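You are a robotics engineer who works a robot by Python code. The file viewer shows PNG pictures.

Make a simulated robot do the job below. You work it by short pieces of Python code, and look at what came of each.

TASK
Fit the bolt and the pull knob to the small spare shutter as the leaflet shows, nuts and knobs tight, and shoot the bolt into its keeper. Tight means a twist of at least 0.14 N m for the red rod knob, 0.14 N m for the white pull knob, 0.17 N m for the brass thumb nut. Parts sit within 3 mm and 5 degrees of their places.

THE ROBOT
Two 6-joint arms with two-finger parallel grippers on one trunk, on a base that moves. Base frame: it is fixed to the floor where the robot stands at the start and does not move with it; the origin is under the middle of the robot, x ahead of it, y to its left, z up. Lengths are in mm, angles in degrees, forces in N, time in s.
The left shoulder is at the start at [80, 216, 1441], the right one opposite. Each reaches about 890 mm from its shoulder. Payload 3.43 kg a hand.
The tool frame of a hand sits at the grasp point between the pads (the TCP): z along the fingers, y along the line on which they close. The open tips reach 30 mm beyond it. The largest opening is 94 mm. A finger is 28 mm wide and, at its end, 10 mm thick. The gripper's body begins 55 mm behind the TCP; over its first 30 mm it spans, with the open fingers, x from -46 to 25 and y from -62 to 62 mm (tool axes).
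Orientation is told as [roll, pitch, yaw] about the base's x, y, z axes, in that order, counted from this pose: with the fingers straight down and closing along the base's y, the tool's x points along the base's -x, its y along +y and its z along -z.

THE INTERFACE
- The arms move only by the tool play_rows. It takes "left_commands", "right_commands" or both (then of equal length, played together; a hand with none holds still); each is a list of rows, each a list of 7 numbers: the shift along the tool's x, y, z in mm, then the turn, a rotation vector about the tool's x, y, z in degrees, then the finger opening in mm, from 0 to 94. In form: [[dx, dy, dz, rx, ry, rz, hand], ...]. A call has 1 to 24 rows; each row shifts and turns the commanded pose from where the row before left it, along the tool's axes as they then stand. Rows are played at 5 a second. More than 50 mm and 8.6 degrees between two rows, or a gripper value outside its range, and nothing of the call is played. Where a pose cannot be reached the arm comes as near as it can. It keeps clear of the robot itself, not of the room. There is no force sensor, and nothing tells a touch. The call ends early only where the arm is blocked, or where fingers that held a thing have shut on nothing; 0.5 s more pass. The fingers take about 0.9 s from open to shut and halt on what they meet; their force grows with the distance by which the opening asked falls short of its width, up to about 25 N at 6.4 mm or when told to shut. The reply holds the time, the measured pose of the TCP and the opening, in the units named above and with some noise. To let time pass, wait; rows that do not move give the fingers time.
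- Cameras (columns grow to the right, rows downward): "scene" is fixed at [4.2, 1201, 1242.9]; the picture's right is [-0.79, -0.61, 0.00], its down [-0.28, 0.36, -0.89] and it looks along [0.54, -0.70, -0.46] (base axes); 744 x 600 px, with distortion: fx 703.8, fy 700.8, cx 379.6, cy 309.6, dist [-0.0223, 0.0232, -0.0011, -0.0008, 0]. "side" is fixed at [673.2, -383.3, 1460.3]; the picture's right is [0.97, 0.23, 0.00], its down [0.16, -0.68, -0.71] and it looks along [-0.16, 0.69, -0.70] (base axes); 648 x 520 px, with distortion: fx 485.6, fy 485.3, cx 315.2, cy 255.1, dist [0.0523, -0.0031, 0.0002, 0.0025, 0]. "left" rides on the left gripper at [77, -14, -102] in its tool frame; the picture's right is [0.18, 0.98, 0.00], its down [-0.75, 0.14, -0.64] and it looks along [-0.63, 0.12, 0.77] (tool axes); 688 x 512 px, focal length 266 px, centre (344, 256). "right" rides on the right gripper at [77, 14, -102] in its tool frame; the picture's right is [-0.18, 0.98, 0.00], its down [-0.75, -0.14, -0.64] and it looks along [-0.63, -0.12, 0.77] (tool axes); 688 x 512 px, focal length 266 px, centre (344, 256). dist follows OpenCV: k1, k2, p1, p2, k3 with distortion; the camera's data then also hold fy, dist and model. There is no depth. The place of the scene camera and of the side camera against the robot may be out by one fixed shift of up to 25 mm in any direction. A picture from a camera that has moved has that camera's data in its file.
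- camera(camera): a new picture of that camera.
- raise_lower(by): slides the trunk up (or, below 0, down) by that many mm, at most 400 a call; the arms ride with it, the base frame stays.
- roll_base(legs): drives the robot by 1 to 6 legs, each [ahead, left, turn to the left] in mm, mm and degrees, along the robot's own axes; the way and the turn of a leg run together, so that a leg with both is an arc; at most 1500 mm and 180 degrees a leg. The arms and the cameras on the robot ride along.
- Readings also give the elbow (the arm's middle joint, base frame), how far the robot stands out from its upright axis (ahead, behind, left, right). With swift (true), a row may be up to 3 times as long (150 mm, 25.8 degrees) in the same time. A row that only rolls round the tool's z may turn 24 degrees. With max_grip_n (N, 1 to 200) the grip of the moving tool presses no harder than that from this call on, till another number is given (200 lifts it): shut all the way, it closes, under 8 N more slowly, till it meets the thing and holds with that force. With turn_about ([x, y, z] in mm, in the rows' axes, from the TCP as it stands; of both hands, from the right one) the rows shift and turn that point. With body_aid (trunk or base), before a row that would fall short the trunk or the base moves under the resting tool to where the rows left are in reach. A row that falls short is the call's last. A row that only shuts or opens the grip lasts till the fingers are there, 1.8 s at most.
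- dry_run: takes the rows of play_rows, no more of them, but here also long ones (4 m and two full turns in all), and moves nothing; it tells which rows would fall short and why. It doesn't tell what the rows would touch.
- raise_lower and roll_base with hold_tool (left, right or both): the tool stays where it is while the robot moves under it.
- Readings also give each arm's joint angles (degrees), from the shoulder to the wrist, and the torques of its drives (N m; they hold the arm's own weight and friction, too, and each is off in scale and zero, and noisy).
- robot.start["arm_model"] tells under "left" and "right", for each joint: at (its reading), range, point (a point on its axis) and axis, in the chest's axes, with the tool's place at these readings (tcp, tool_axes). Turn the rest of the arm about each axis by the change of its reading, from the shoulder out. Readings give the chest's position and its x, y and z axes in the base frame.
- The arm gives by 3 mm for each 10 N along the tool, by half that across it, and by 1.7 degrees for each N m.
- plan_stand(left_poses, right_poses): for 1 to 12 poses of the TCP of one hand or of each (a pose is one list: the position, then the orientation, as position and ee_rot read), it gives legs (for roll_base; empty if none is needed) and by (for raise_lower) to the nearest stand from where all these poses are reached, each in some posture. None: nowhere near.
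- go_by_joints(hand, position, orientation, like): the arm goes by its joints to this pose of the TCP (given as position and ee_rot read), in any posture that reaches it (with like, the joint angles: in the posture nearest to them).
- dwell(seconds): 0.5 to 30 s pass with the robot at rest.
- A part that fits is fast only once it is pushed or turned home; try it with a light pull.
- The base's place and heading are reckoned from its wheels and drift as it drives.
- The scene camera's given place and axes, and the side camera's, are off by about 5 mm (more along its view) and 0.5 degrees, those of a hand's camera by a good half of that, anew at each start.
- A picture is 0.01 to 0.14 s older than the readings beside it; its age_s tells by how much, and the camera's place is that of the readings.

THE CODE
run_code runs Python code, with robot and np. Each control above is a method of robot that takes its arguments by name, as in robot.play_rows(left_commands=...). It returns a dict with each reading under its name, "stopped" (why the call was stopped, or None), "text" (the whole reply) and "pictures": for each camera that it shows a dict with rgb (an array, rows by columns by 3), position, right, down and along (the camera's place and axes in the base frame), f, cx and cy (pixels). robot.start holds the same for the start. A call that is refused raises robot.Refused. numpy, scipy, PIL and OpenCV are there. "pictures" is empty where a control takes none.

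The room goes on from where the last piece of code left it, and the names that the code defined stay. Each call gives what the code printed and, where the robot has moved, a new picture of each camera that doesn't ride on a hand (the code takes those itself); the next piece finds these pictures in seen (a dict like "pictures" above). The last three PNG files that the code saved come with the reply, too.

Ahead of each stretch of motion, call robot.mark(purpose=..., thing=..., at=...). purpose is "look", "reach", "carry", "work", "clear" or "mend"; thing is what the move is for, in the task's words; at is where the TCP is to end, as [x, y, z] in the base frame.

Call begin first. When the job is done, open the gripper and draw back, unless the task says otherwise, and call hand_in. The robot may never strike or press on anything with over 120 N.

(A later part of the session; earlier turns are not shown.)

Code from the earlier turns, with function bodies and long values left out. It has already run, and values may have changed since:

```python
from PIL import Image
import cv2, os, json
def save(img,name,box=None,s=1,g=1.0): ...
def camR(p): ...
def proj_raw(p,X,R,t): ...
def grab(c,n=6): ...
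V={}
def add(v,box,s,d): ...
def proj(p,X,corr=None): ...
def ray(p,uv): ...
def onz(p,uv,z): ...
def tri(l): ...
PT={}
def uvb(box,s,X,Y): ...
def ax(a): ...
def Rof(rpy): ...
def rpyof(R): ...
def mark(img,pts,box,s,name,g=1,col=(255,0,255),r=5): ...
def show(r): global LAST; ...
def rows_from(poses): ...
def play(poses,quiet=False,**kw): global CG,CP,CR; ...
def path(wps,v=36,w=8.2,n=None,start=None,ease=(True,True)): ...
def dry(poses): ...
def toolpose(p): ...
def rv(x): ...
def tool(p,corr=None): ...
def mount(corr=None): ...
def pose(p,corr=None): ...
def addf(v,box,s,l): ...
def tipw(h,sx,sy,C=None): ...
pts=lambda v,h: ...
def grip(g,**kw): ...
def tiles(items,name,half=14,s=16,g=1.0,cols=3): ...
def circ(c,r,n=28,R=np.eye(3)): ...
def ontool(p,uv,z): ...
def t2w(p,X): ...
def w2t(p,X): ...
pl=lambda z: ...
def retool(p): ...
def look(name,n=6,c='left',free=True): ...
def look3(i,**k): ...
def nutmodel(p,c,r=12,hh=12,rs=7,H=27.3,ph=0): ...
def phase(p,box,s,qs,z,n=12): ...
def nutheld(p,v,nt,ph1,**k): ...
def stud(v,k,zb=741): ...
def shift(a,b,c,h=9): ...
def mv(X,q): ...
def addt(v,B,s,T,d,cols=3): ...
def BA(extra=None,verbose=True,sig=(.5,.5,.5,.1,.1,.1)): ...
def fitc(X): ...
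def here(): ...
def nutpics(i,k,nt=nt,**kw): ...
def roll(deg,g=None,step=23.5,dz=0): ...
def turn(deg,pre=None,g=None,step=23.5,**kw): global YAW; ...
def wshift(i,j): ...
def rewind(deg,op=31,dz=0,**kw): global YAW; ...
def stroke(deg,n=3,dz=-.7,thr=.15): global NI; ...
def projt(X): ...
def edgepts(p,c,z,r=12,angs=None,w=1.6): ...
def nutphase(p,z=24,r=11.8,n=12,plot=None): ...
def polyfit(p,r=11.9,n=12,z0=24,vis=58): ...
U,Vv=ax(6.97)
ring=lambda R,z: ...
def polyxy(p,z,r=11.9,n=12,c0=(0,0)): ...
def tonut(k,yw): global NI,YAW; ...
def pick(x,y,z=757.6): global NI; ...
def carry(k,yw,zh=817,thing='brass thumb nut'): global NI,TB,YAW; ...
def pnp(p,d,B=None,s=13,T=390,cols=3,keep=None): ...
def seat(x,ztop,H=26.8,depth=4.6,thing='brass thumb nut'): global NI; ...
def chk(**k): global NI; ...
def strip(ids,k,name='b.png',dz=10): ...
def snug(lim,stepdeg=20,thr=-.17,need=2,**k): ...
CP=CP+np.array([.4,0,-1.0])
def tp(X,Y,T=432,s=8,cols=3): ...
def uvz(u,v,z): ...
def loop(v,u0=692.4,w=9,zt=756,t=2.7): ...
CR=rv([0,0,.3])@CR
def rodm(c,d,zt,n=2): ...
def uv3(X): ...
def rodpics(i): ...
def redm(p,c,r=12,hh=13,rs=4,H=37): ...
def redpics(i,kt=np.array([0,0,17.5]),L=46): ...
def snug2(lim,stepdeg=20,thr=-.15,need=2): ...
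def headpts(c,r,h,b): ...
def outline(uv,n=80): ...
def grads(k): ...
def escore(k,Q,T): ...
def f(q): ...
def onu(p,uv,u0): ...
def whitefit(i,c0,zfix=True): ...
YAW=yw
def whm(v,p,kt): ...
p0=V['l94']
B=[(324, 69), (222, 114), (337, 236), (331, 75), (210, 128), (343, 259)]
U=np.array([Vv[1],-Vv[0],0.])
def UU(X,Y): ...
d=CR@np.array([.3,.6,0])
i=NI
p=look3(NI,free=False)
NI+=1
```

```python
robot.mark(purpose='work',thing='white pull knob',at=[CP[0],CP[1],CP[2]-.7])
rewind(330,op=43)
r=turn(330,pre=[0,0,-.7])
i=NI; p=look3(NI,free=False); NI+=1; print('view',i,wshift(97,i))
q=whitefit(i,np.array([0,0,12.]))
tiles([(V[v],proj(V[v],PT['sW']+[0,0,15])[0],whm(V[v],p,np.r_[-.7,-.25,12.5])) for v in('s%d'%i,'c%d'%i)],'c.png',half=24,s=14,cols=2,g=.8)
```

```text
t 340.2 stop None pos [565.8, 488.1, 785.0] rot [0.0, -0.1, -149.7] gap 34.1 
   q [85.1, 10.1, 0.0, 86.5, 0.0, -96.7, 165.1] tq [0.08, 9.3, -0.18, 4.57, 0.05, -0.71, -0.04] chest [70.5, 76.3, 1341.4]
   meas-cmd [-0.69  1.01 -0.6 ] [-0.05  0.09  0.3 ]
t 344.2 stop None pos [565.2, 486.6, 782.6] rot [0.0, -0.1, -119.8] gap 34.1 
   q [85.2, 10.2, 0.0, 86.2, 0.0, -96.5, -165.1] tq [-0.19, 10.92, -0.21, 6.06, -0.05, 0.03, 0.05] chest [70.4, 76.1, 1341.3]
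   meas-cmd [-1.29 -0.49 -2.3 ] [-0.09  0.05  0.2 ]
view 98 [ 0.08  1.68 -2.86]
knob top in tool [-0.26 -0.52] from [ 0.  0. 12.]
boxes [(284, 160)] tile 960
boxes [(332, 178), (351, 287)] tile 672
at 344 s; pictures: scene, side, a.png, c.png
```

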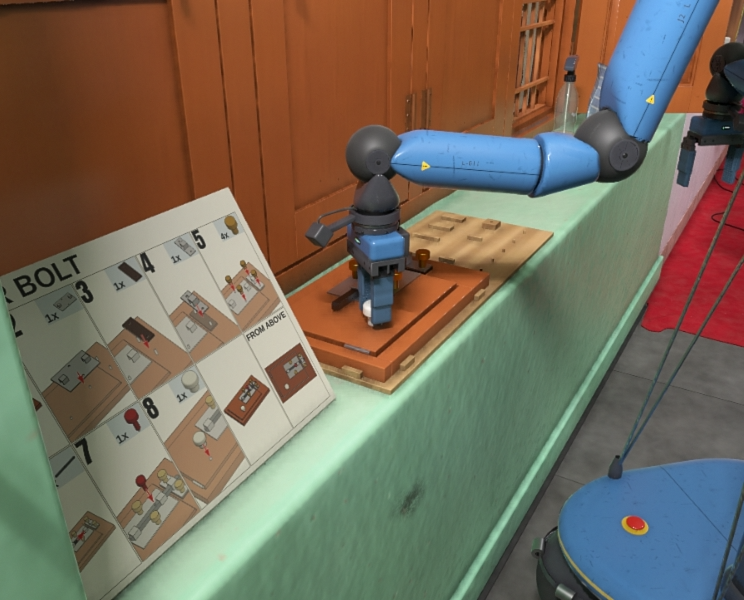

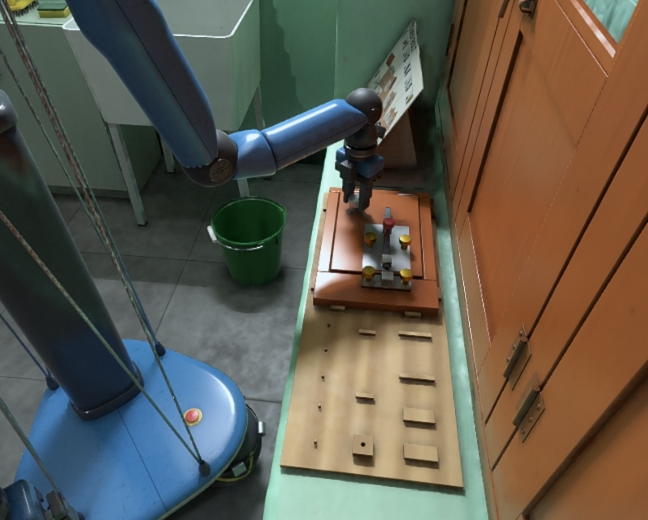

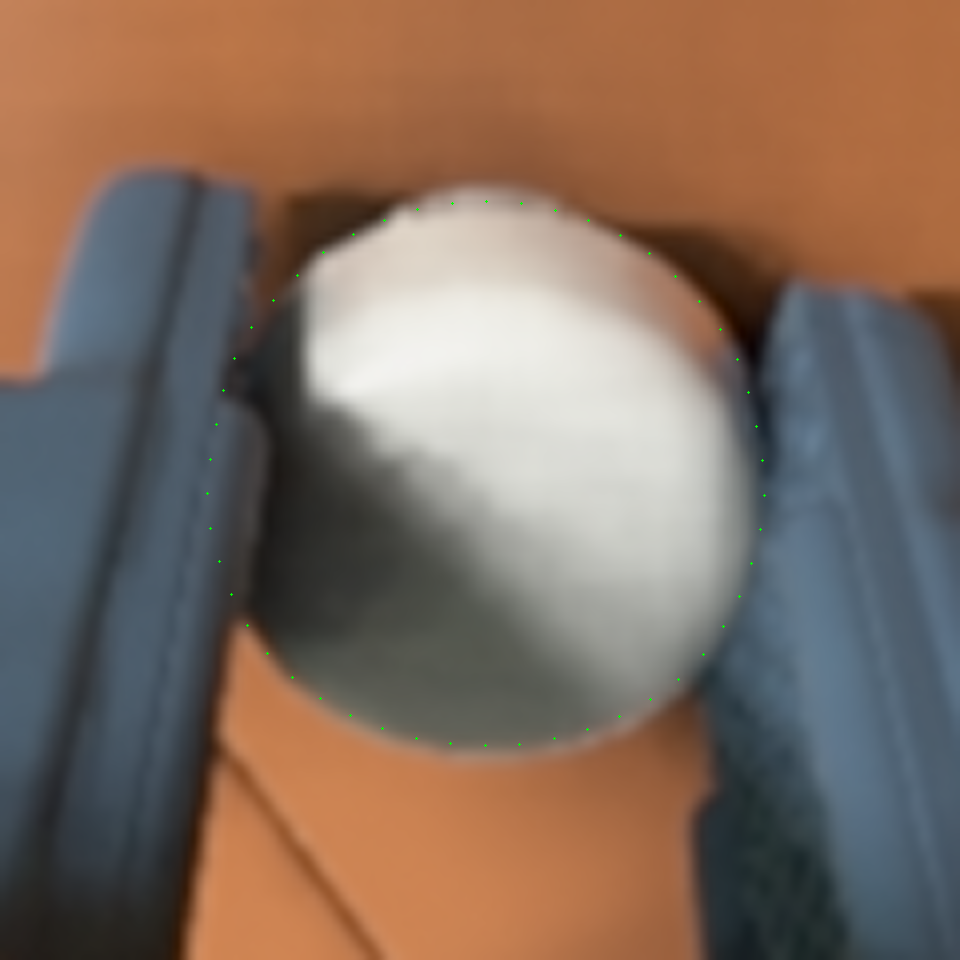

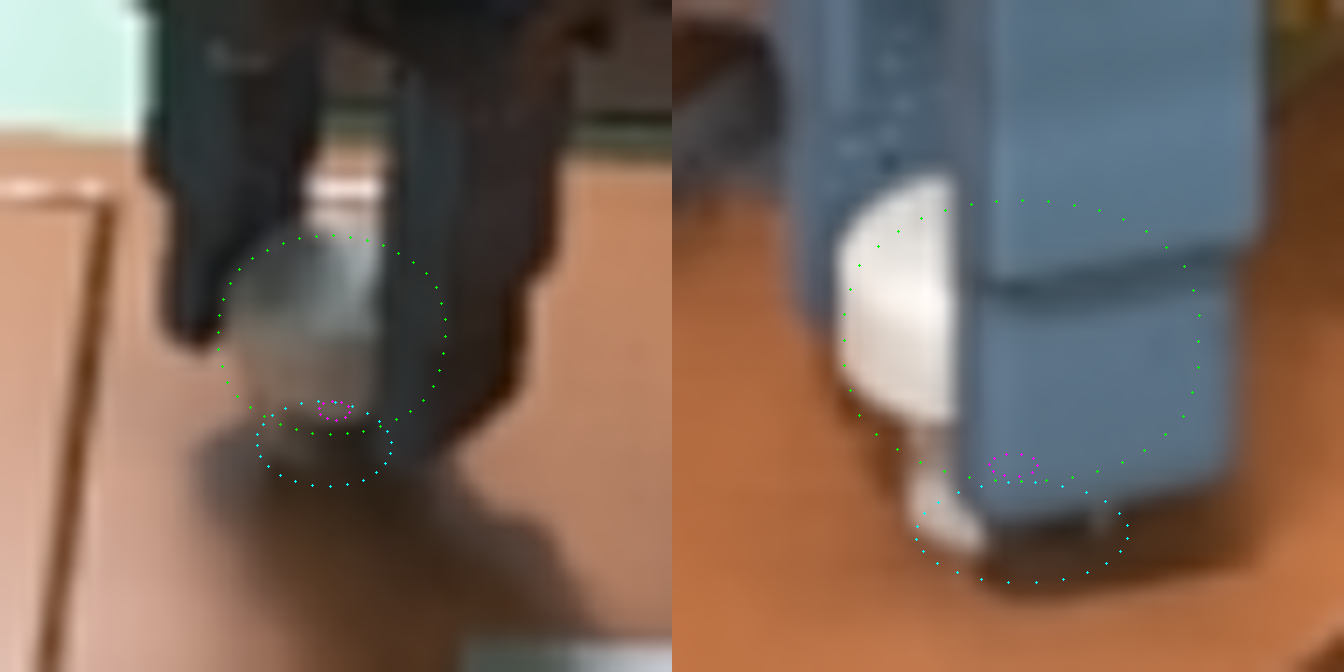

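```python
def wstroke(deg=330,dz=-1.1):
    global NI
    robot.mark(purpose='work',thing='white pull knob',at=[CP[0],CP[1],CP[2]+dz])
    rewind(deg,op=43); r=turn(deg,pre=[0,0,dz])
    i=NI; p=look3(NI,free=False); NI+=1; print('view',i,wshift(i-1,i))
    tiles([(V[v],proj(V[v],PT['sW']+[0,0,15])[0],[proj(V[v],circ(np.r_[PT['sW'][:2],737.3],11,24))]) for v in('c%d'%(i-1),'c%d'%i)],'c.png',half=24,s=14,cols=2,g=.8); return r
r=wstroke()
```

```text
t 348.8 stop None pos [565.3, 486.6, 785.9] rot [0.1, -0.3, -149.9] gap 34.0 
   q [85.2, 10.3, 0.0, 86.2, 0.1, -96.8, 165.0] tq [0.75, 10.74, -0.31, 5.08, -0.13, 0.1, -0.01] chest [70.3, 75.8, 1341.4]
   meas-cmd [-1.19 -0.49  1.  ] [-0.24  0.21  0.1 ]
t 352.2 stop None pos [565.6, 487.4, 784.2] rot [0.0, 0.1, -119.7] gap 34.0 
   q [85.1, 10.1, 0.0, 86.3, 0.0, -96.3, -165.0] tq [-1.11, 9.58, -0.27, 4.75, 0.46, -0.14, -0.09] chest [70.4, 76.2, 1340.6]
   meas-cmd [-0.89  0.31  0.4 ] [ 0.09 -0.05  0.3 ]
view 99 [-0.28 -0.67  0.18]
boxes [(351, 287), (351, 287)] tile 672
at 352 s; pictures: scene, side, c.png
```

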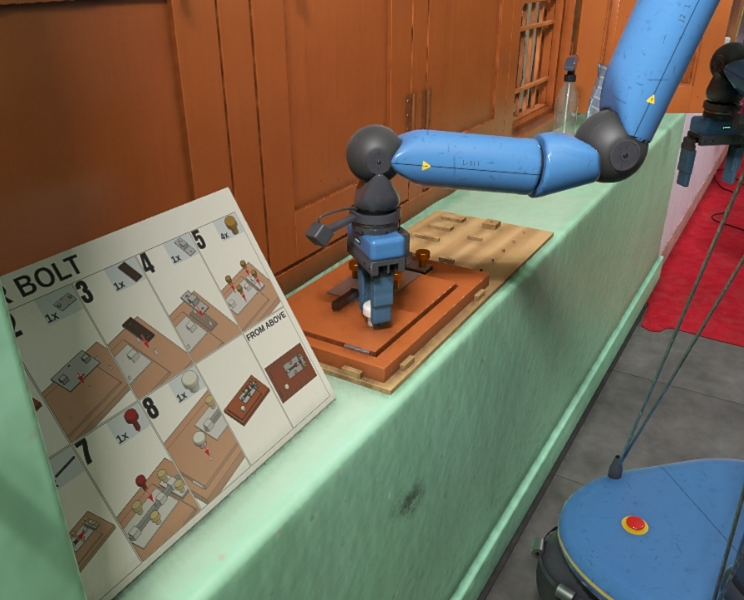

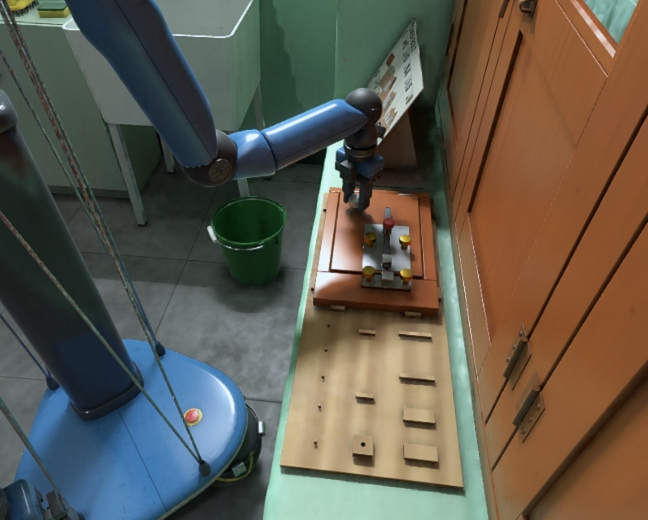

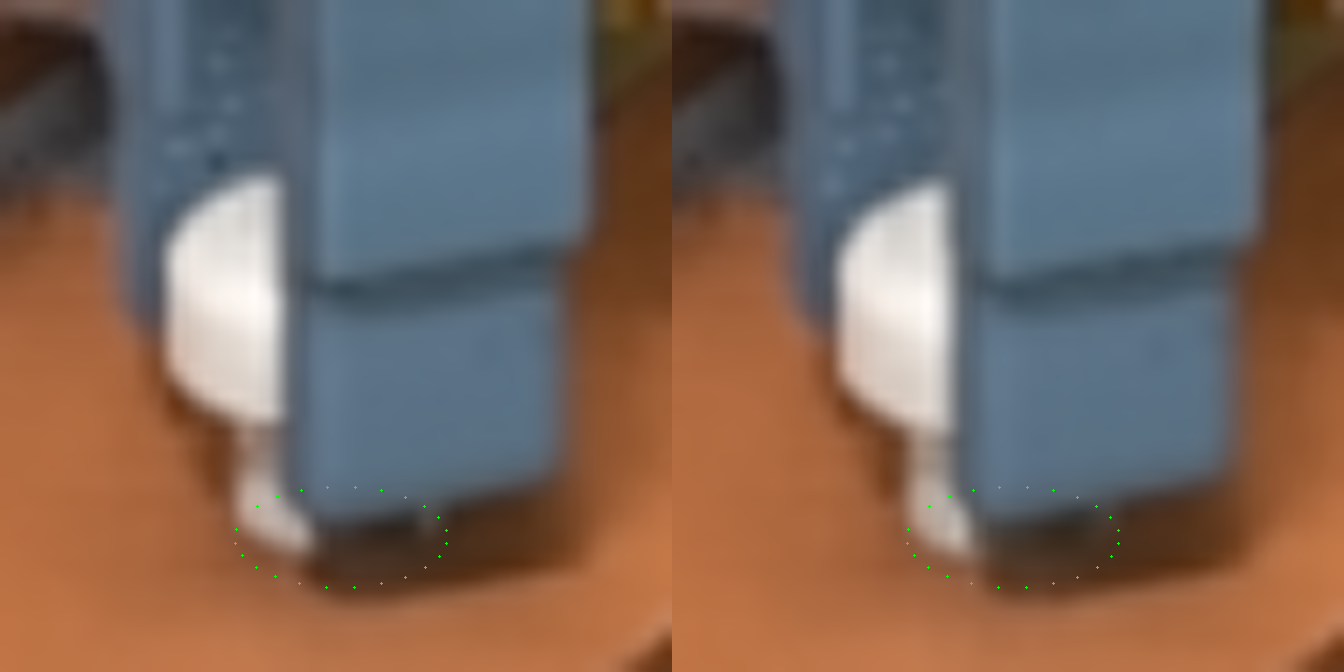

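```python
r=wstroke(dz=-.9)
```

```text
t 357.0 stop None pos [564.9, 488.5, 784.6] rot [0.0, 0.0, -149.6] gap 34.1 
   q [85.1, 10.0, 0.0, 86.5, -0.1, -96.5, 165.2] tq [-0.64, 9.42, -0.19, 4.32, 0.38, -0.04, -0.01] chest [70.5, 76.2, 1340.6]
   meas-cmd [-1.59  1.41  0.8 ] [0.  0.  0.4]
t 360.5 stop None pos [565.4, 487.1, 782.4] rot [0.1, -0.4, -119.9] gap 34.1 
   q [85.1, 10.2, 0.0, 86.0, 0.0, -96.5, -165.1] tq [-0.22, 11.36, -0.18, 5.22, 0.16, 0.66, -0.03] chest [70.5, 76.0, 1340.6]
   meas-cmd [-1.09  0.01 -0.5 ] [-0.4   0.11  0.1 ]
view 100 [ 0.34  0.4  -0.78]
boxes [(351, 287), (351, 287)] tile 672
at 360 s; pictures: scene, side, c.png
```

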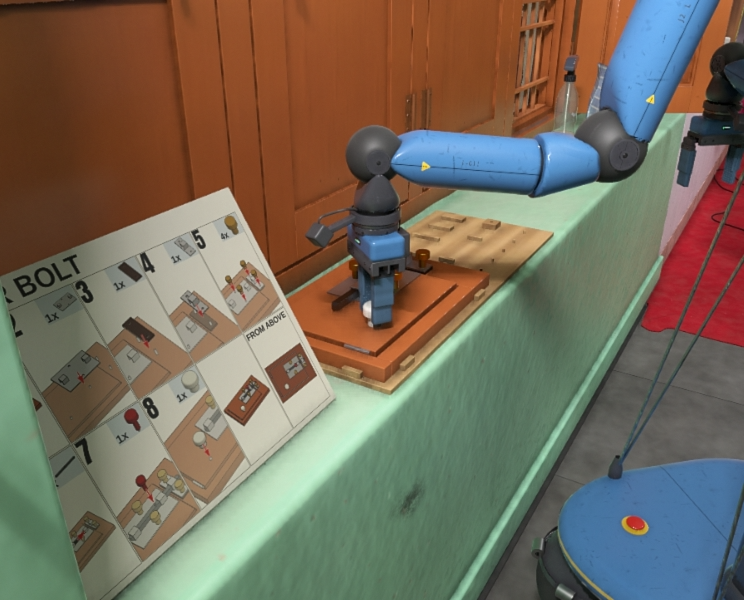

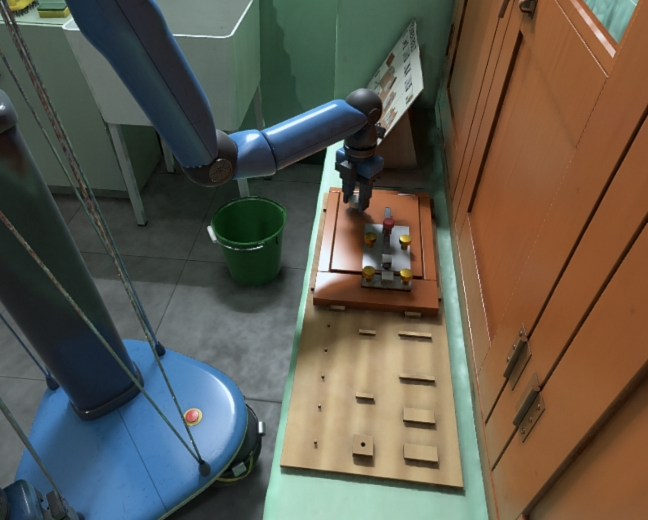

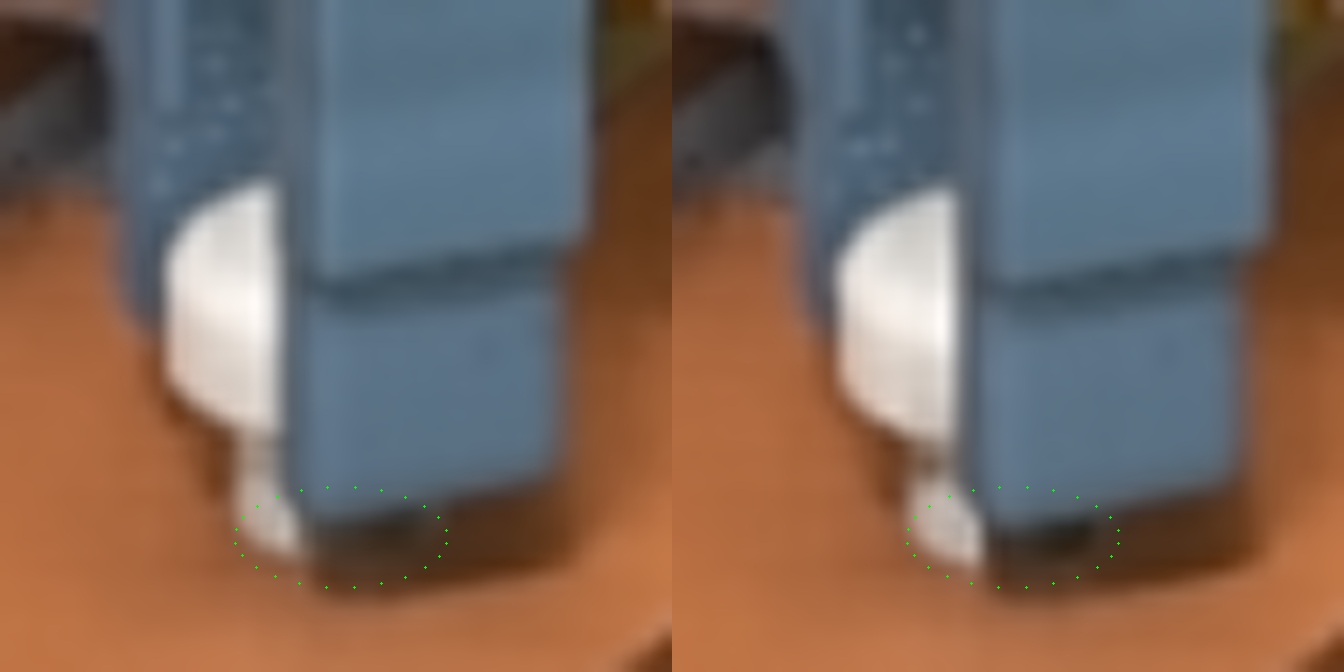

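```python
robot.mark(purpose='work',thing='white pull knob',at=[CP[0],CP[1],CP[2]-.7])
rewind(330,op=43,max_grip_n=19)
r=turn(188,pre=[0,0,-.7])
if r['left_joint torques'][6]>-.19: snug2(-70,thr=-.19)
i=NI; p=look3(NI,free=False); NI+=1; print('view',i)
tiles([(V[v],proj(V[v],PT['sW']+[0,0,15])[0],[proj(V[v],circ(np.r_[PT['sW'][:2],737.3],11,24))]) for v in('s%d'%i,'c%d'%i)],'c.png',half=24,s=14,cols=2,g=.8)
```

```text
t 365.8 stop None pos [565.8, 487.6, 782.9] rot [0.0, -0.1, -149.9] gap 34.2 
   q [85.1, 10.2, 0.0, 86.1, 0.0, -96.4, 164.9] tq [0.27, 9.04, -0.3, 3.89, 0.1, 0.34, -0.04] chest [70.5, 75.9, 1340.6]
   meas-cmd [-0.69  0.51 -0.  ] [-0.05  0.09  0.1 ]
t 368.0 stop None pos [565.4, 487.3, 782.3] rot [-0.1, 0.0, 22.1] gap 34.2 
   q [85.1, 10.2, 0.0, 86.0, -0.1, -96.3, -23.1] tq [-0.06, 9.94, -0.2, 4.05, 0.16, 0.59, -0.01] chest [70.1, 75.0, 1341.7]
   meas-cmd [-1.09  0.21  0.1 ] [-0.09 -0.04  0.1 ]
t 368.9 stop None pos [565.4, 487.4, 782.3] rot [0.1, 0.1, 2.5] gap 34.2 
   q [85.1, 10.1, 0.0, 86.2, -0.1, -96.3, -42.7] tq [0.02, 8.38, -0.12, 4.2, 0.08, 0.4, -0.22] chest [70.2, 75.0, 1341.3]
   meas-cmd [-1.09  0.31  0.1 ] [0.1 0.1 0.5]
t 369.8 stop None pos [565.4, 487.4, 782.2] rot [0.1, 0.0, -9.4] gap 34.4 
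   q [85.0, 10.2, 0.0, 86.0, -0.2, -96.2, -54.5] tq [-1.28, 7.98, -0.26, 3.85, 0.29, 0.32, -0.4] chest [69.9, 75.2, 1340.1]
   meas-cmd [-1.09  0.31  0.  ] [ 0.1  -0.02  0.6 ]
hits 2 YAW -10
view 101
boxes [(332, 178), (351, 287)] tile 672
at 370 s; pictures: scene, side, c.png
```

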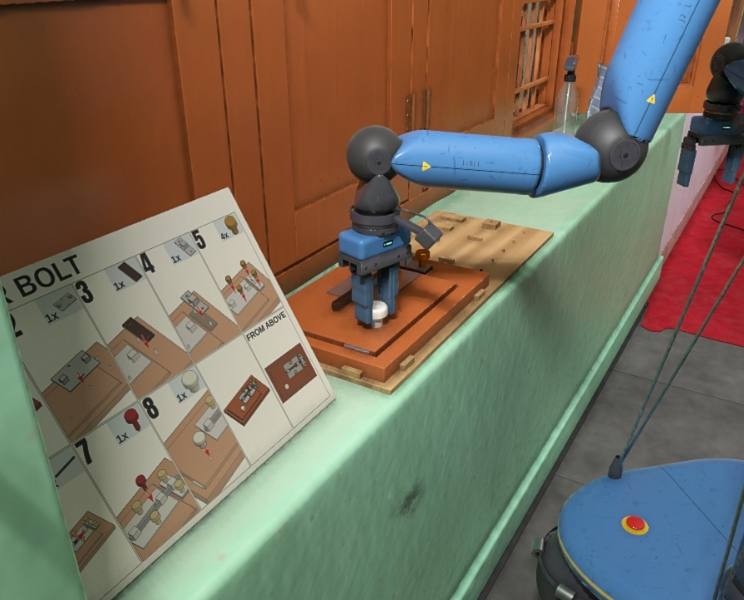

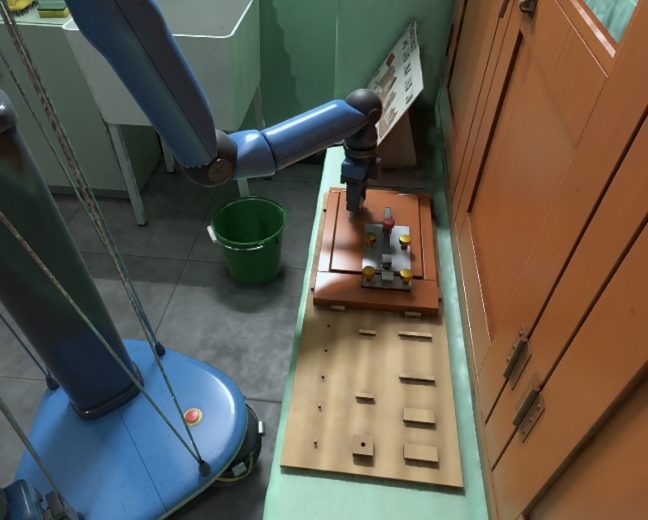

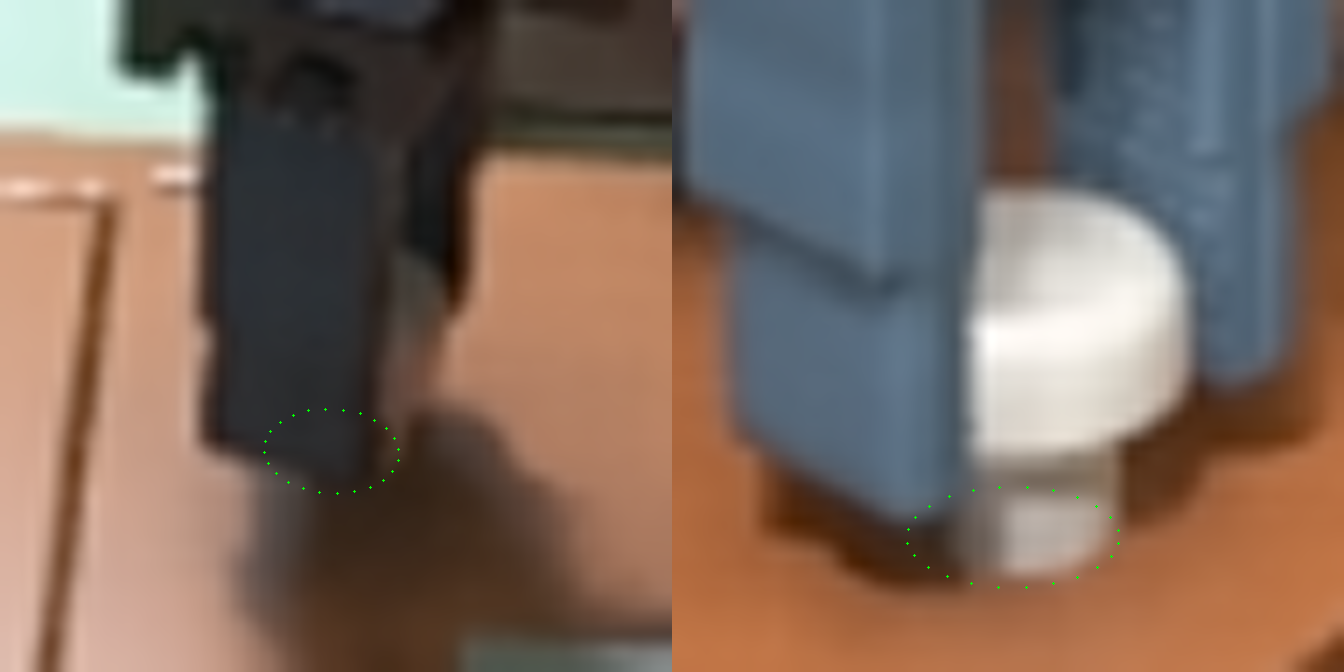

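```python
pc=grab('scene',16)
save(pc['rgb'],'a.png',box=(215,335,325,435),s=11,g=.8)
save(V['scene0']['rgb'],'b.png',box=(215,325,345,435),s=10,g=.8)
save(pc['rgb'],'c.png',box=(60,380,250,590),s=5,g=.8)
```

```text
at 370 s; pictures: a.png, b.png, c.png
```

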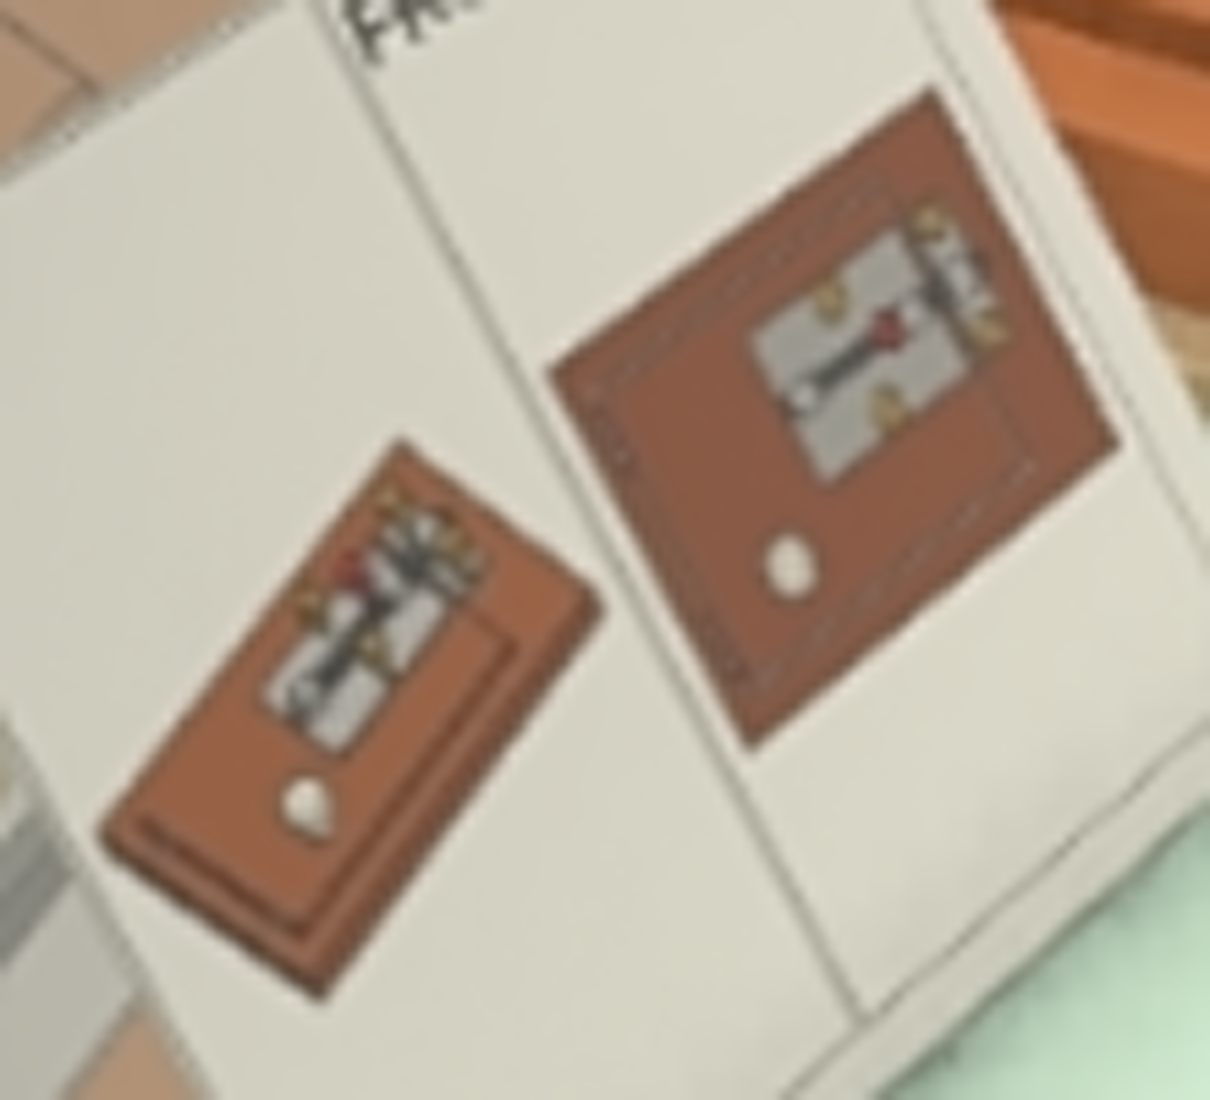

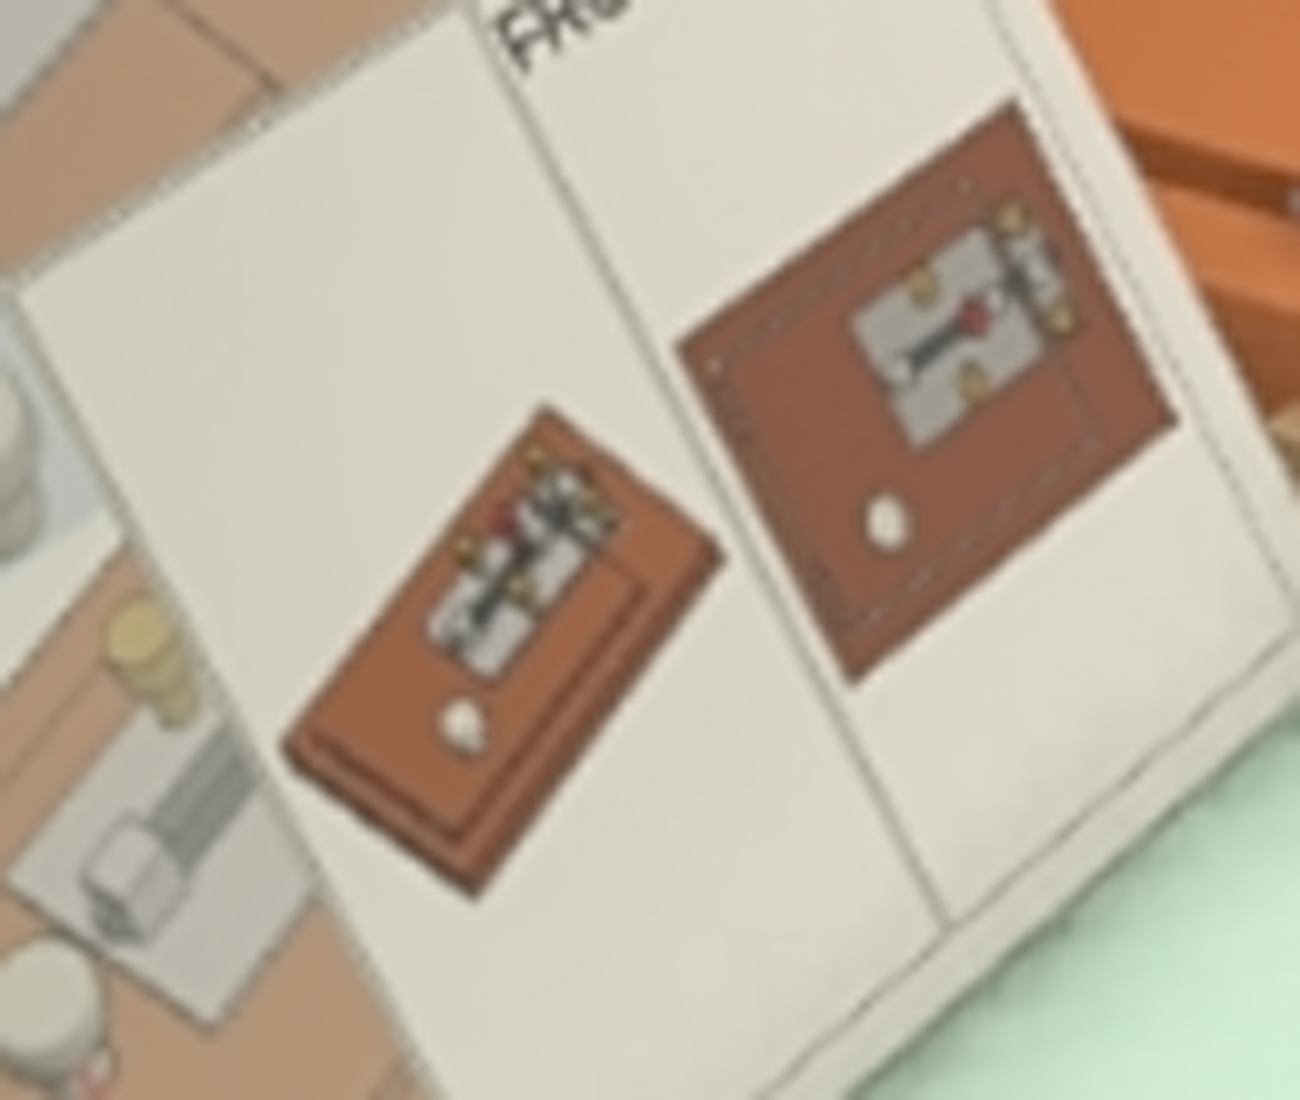

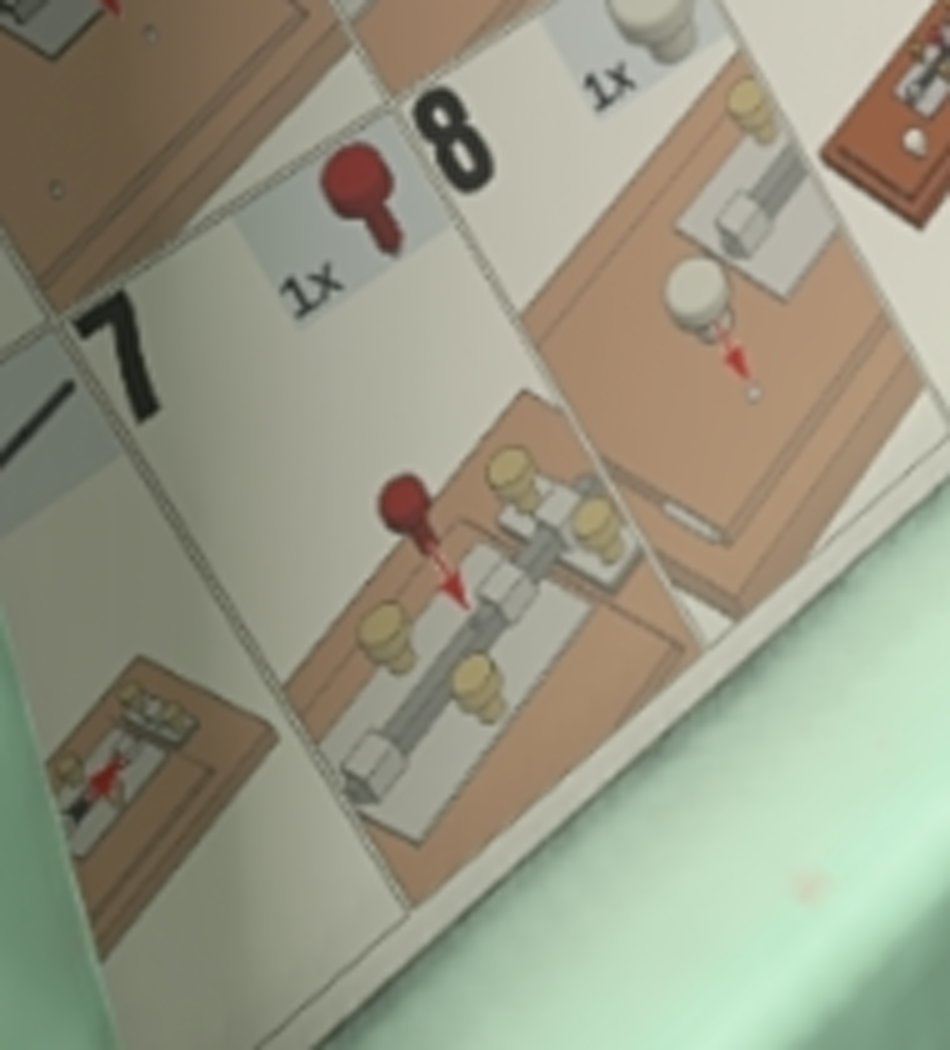

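```python
def blob(img,c,w,h=4):
    x,y=c
    for _ in range(5):
        X,Y=np.meshgrid(np.arange(round(x)-6,round(x)+7),np.arange(round(y)-6,round(y)+7)); a=np.asarray(img,float)[Y,X]
        W_=np.clip(w(a),0,None)*(np.hypot(X-x,Y-y)<h); x,y=(W_*X).sum()/W_.sum(),(W_*Y).sum()/W_.sum()
    return np.array([x,y])
yel=lambda a:a[...,1]-a[...,2]-22
red=lambda a:a[...,0]-a[...,1]-12
wht=lambda a:a[...,2]-90
F=[uv3(PT[k]) for k in('fFM','fNM','fNP')]; F.append(F[0]+F[2]-F[1]); print(np.round(F,1))
N=[np.r_[uv3(PT[k])[:2],768.5] for k in('sKF','sKN','sPF','sPN','sW')]; print(np.round(N,1))
outs=[]
for img,box,s,fr,nu,rd in [(pc['rgb'],(215,335),11,[(935,84),(1121,445),(750,754),(548,374)],[(928,223),(986,332),(829,300),(887,408),(790,566)],(888,330)),
                           (V['scene0']['rgb'],(215,325),10,[(1015,97),(1180,420),(852,688),(674,347)],[(1011,218),(1062,318),(924,286),(974,384),(887,521)],(975,318))]:
    o=[uvb(box,s,*a) for a in fr]+[blob(img,uvb(box,s,*a),yel,3.2) for a in nu[:4]]+[blob(img,uvb(box,s,*nu[4]),wht,5)]; r_=blob(img,uvb(box,s,*rd),red,3.5)
    X=np.array(F+N); c=np.mean(F,0)[:2]
    for k in(0,.0004,.0008,.0012):
        Pp=c+(X[:,:2]-c)*(1+k*(X[:,2:]-731.5)); H,_=cv2.findHomography(np.array(o),Pp,0)
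        bk=cv2.perspectiveTransform(np.array([o+[r_]]),H)[0]; rr=c+(bk[-1]-c)/(1+k*(783-731.5))
        print(k,'rms',np.sqrt(((bk[:-1]-Pp)**2).mean()).round(2),'red',rr.round(1),'v res',(bk[:-1]-Pp)[:,1].round(1))
        if k==0:
            M=np.array([[0,-4,4*450],[-4,0,4*770],[0,0,1.]])@H; outs.append(cv2.warpPerspective(np.asarray(img,np.float32),M,(1240,640),flags=cv2.INTER_CUBIC))
a=np.vstack(outs); a=np.ascontiguousarray((255*(np.clip(a,0,255)/255)**.8).astype(np.uint8))
for v in range(160,380,10):
    for y0 in(0,640): cv2.line(a,(4*(450-v),y0+360),(4*(450-v),y0+(380 if v%50==0 else 368)),(0,255,0),1)
Image.fromarray(a).save('a.png')
```

```text
[[790.4 146.1 731.4]
 [554.  146.  731.5]
 [553.7 502.7 731.5]
 [790.1 502.9 731.4]]
[[728.2 196.9 768.5]
 [656.8 196.8 768.5]
 [728.  294.5 768.5]
 [656.6 294.3 768.5]
 [620.6 414.1 768.5]]
0 rms 0.7 red [692.8 267.2] v res [ 0.1  0.1  0.2  0.  -0.4 -0.4  0.3  0.7 -0.7]
0.0004 rms 0.86 red [692.5 267.8] v res [-0.9 -0.5  0.7  0.1  0.7  0.9  0.2  0.8 -1.9]
0.0008 rms 1.35 red [692.2 268.4] v res [-2.  -1.1  1.2  0.2  1.8  2.1  0.2  0.8 -3.2]
0.0012 rms 1.94 red [691.9 269. ] v res [-3.1 -1.7  1.7  0.3  2.9  3.3  0.1  0.9 -4.5]
0 rms 0.71 red [691.4 267.3] v res [-0.2 -0.2 -0.3 -0.2 -0.1  0.2  0.2  0.1  0.4]
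0.0004 rms 0.9 red [691.1 267.9] v res [-1.3 -0.8  0.2 -0.1  1.   1.4  0.2  0.2 -0.8]
0.0008 rms 1.41 red [690.8 268.5] v res [-2.3 -1.4  0.7  0.1  2.1  2.6  0.1  0.2 -2.1]
0.0012 rms 2.0 red [690.5 269.1] v res [-3.4 -2.1  1.2  0.2  3.2  3.9  0.   0.3 -3.3]
at 370 s; pictures: a.png
```

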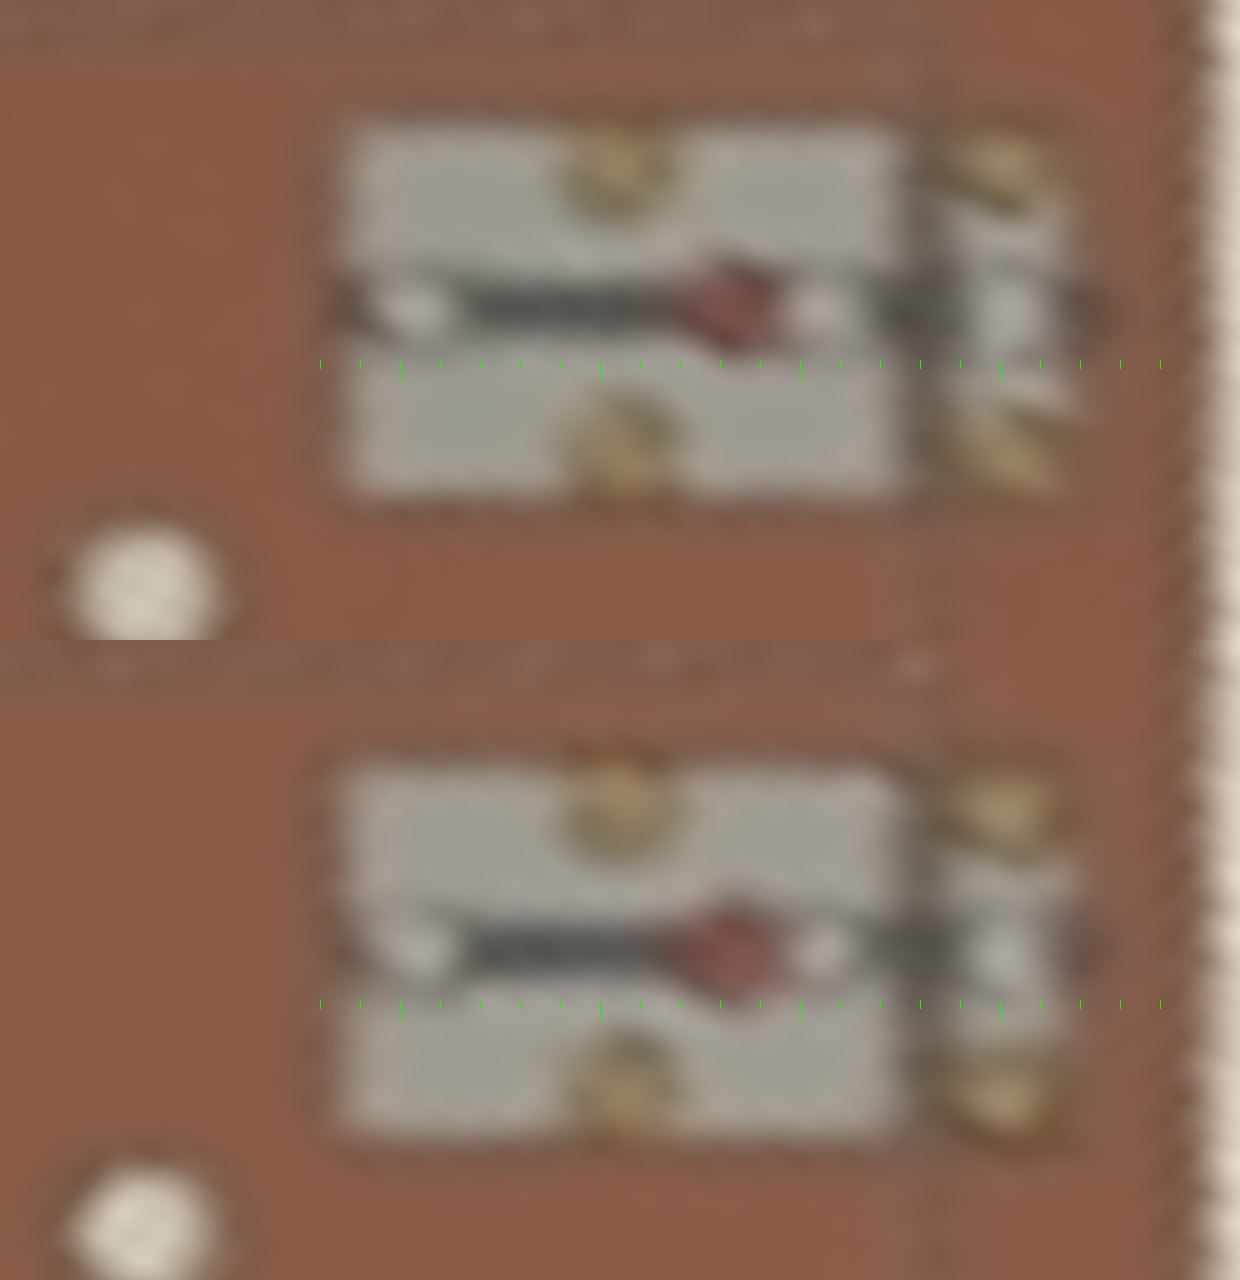

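```python
robot.mark(purpose='clear',thing='white pull knob',at=list(CP))
grip(44)
g_=uvz(691.8,320.2,806)
robot.mark(purpose='reach',thing='red rod knob',at=list(g_))
a=CP.copy(); e=(g_-a)[:2]; e/=np.linalg.norm(e)
ps=path([[a[0],a[1],806,0,0,-10,44],[*(a[:2]+25*e),829,0,0,-5,42],[*(g_[:2]-28*e),835,0,0,4,37],[g_[0],g_[1],827,0,0,7,36],[g_[0],g_[1],818,0,0,7,36],[*g_,0,0,7,36]],v=18,start=here())
dry(ps)
for x in ps: print(uv3(x[0]).round(1))
play(ps); YAW=7
i=NI; p=look3(NI); NI+=1; print('view',i); redpics(i,kt=np.array([0,0,17.]),L=37); save(p['rgb'],'c.png',s=2)
```

```text
t 370.9 stop None pos [566.4, 487.4, 780.8] rot [0.1, 0.2, -9.9] gap 44.3 
   q [85.0, 10.2, 0.0, 85.7, -0.2, -95.9, -55.0] tq [0.31, 9.19, -0.25, 4.7, -0.01, 0.01, 0.03] chest [70.8, 75.3, 1341.8]
   meas-cmd [-0.09  0.31 -1.4 ] [0.13 0.18 0.1 ]
12 every row is in reach
[621.4 414.7 786.7]
[621.4 414.7 799.4]
[623.4 412.1 814.2]
[632.7 399.6 826.8]
[642.9 385.8 831. ]
[655.3 369.2 833.4]
[668.1 352.  834.8]
[679.9 336.2 834.4]
[690.9 321.4 829.2]
[691.8 320.2 817.5]
[691.8 320.2 808.9]
[691.8 320.2 806. ]
t 373.6 stop None pos [647.4, 402.2, 805.2] rot [0.0, 0.3, 7.1] gap 37.7 
   q [69.3, 12.7, 0.0, 86.7, 0.0, -99.5, -22.2] tq [0.12, 9.66, -0.24, 4.84, 0.01, 0.08, 0.01] chest [70.8, 75.3, 1341.8]
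   meas-cmd [-0.43  0.42 -0.8 ] [-0.04  0.3   0.1 ]
view 102
boxes [(301, 158)] tile 990
boxes [(363, 209), (343, 256)] tile 672
at 374 s; pictures: scene, side, a.png, b.png, c.png
```

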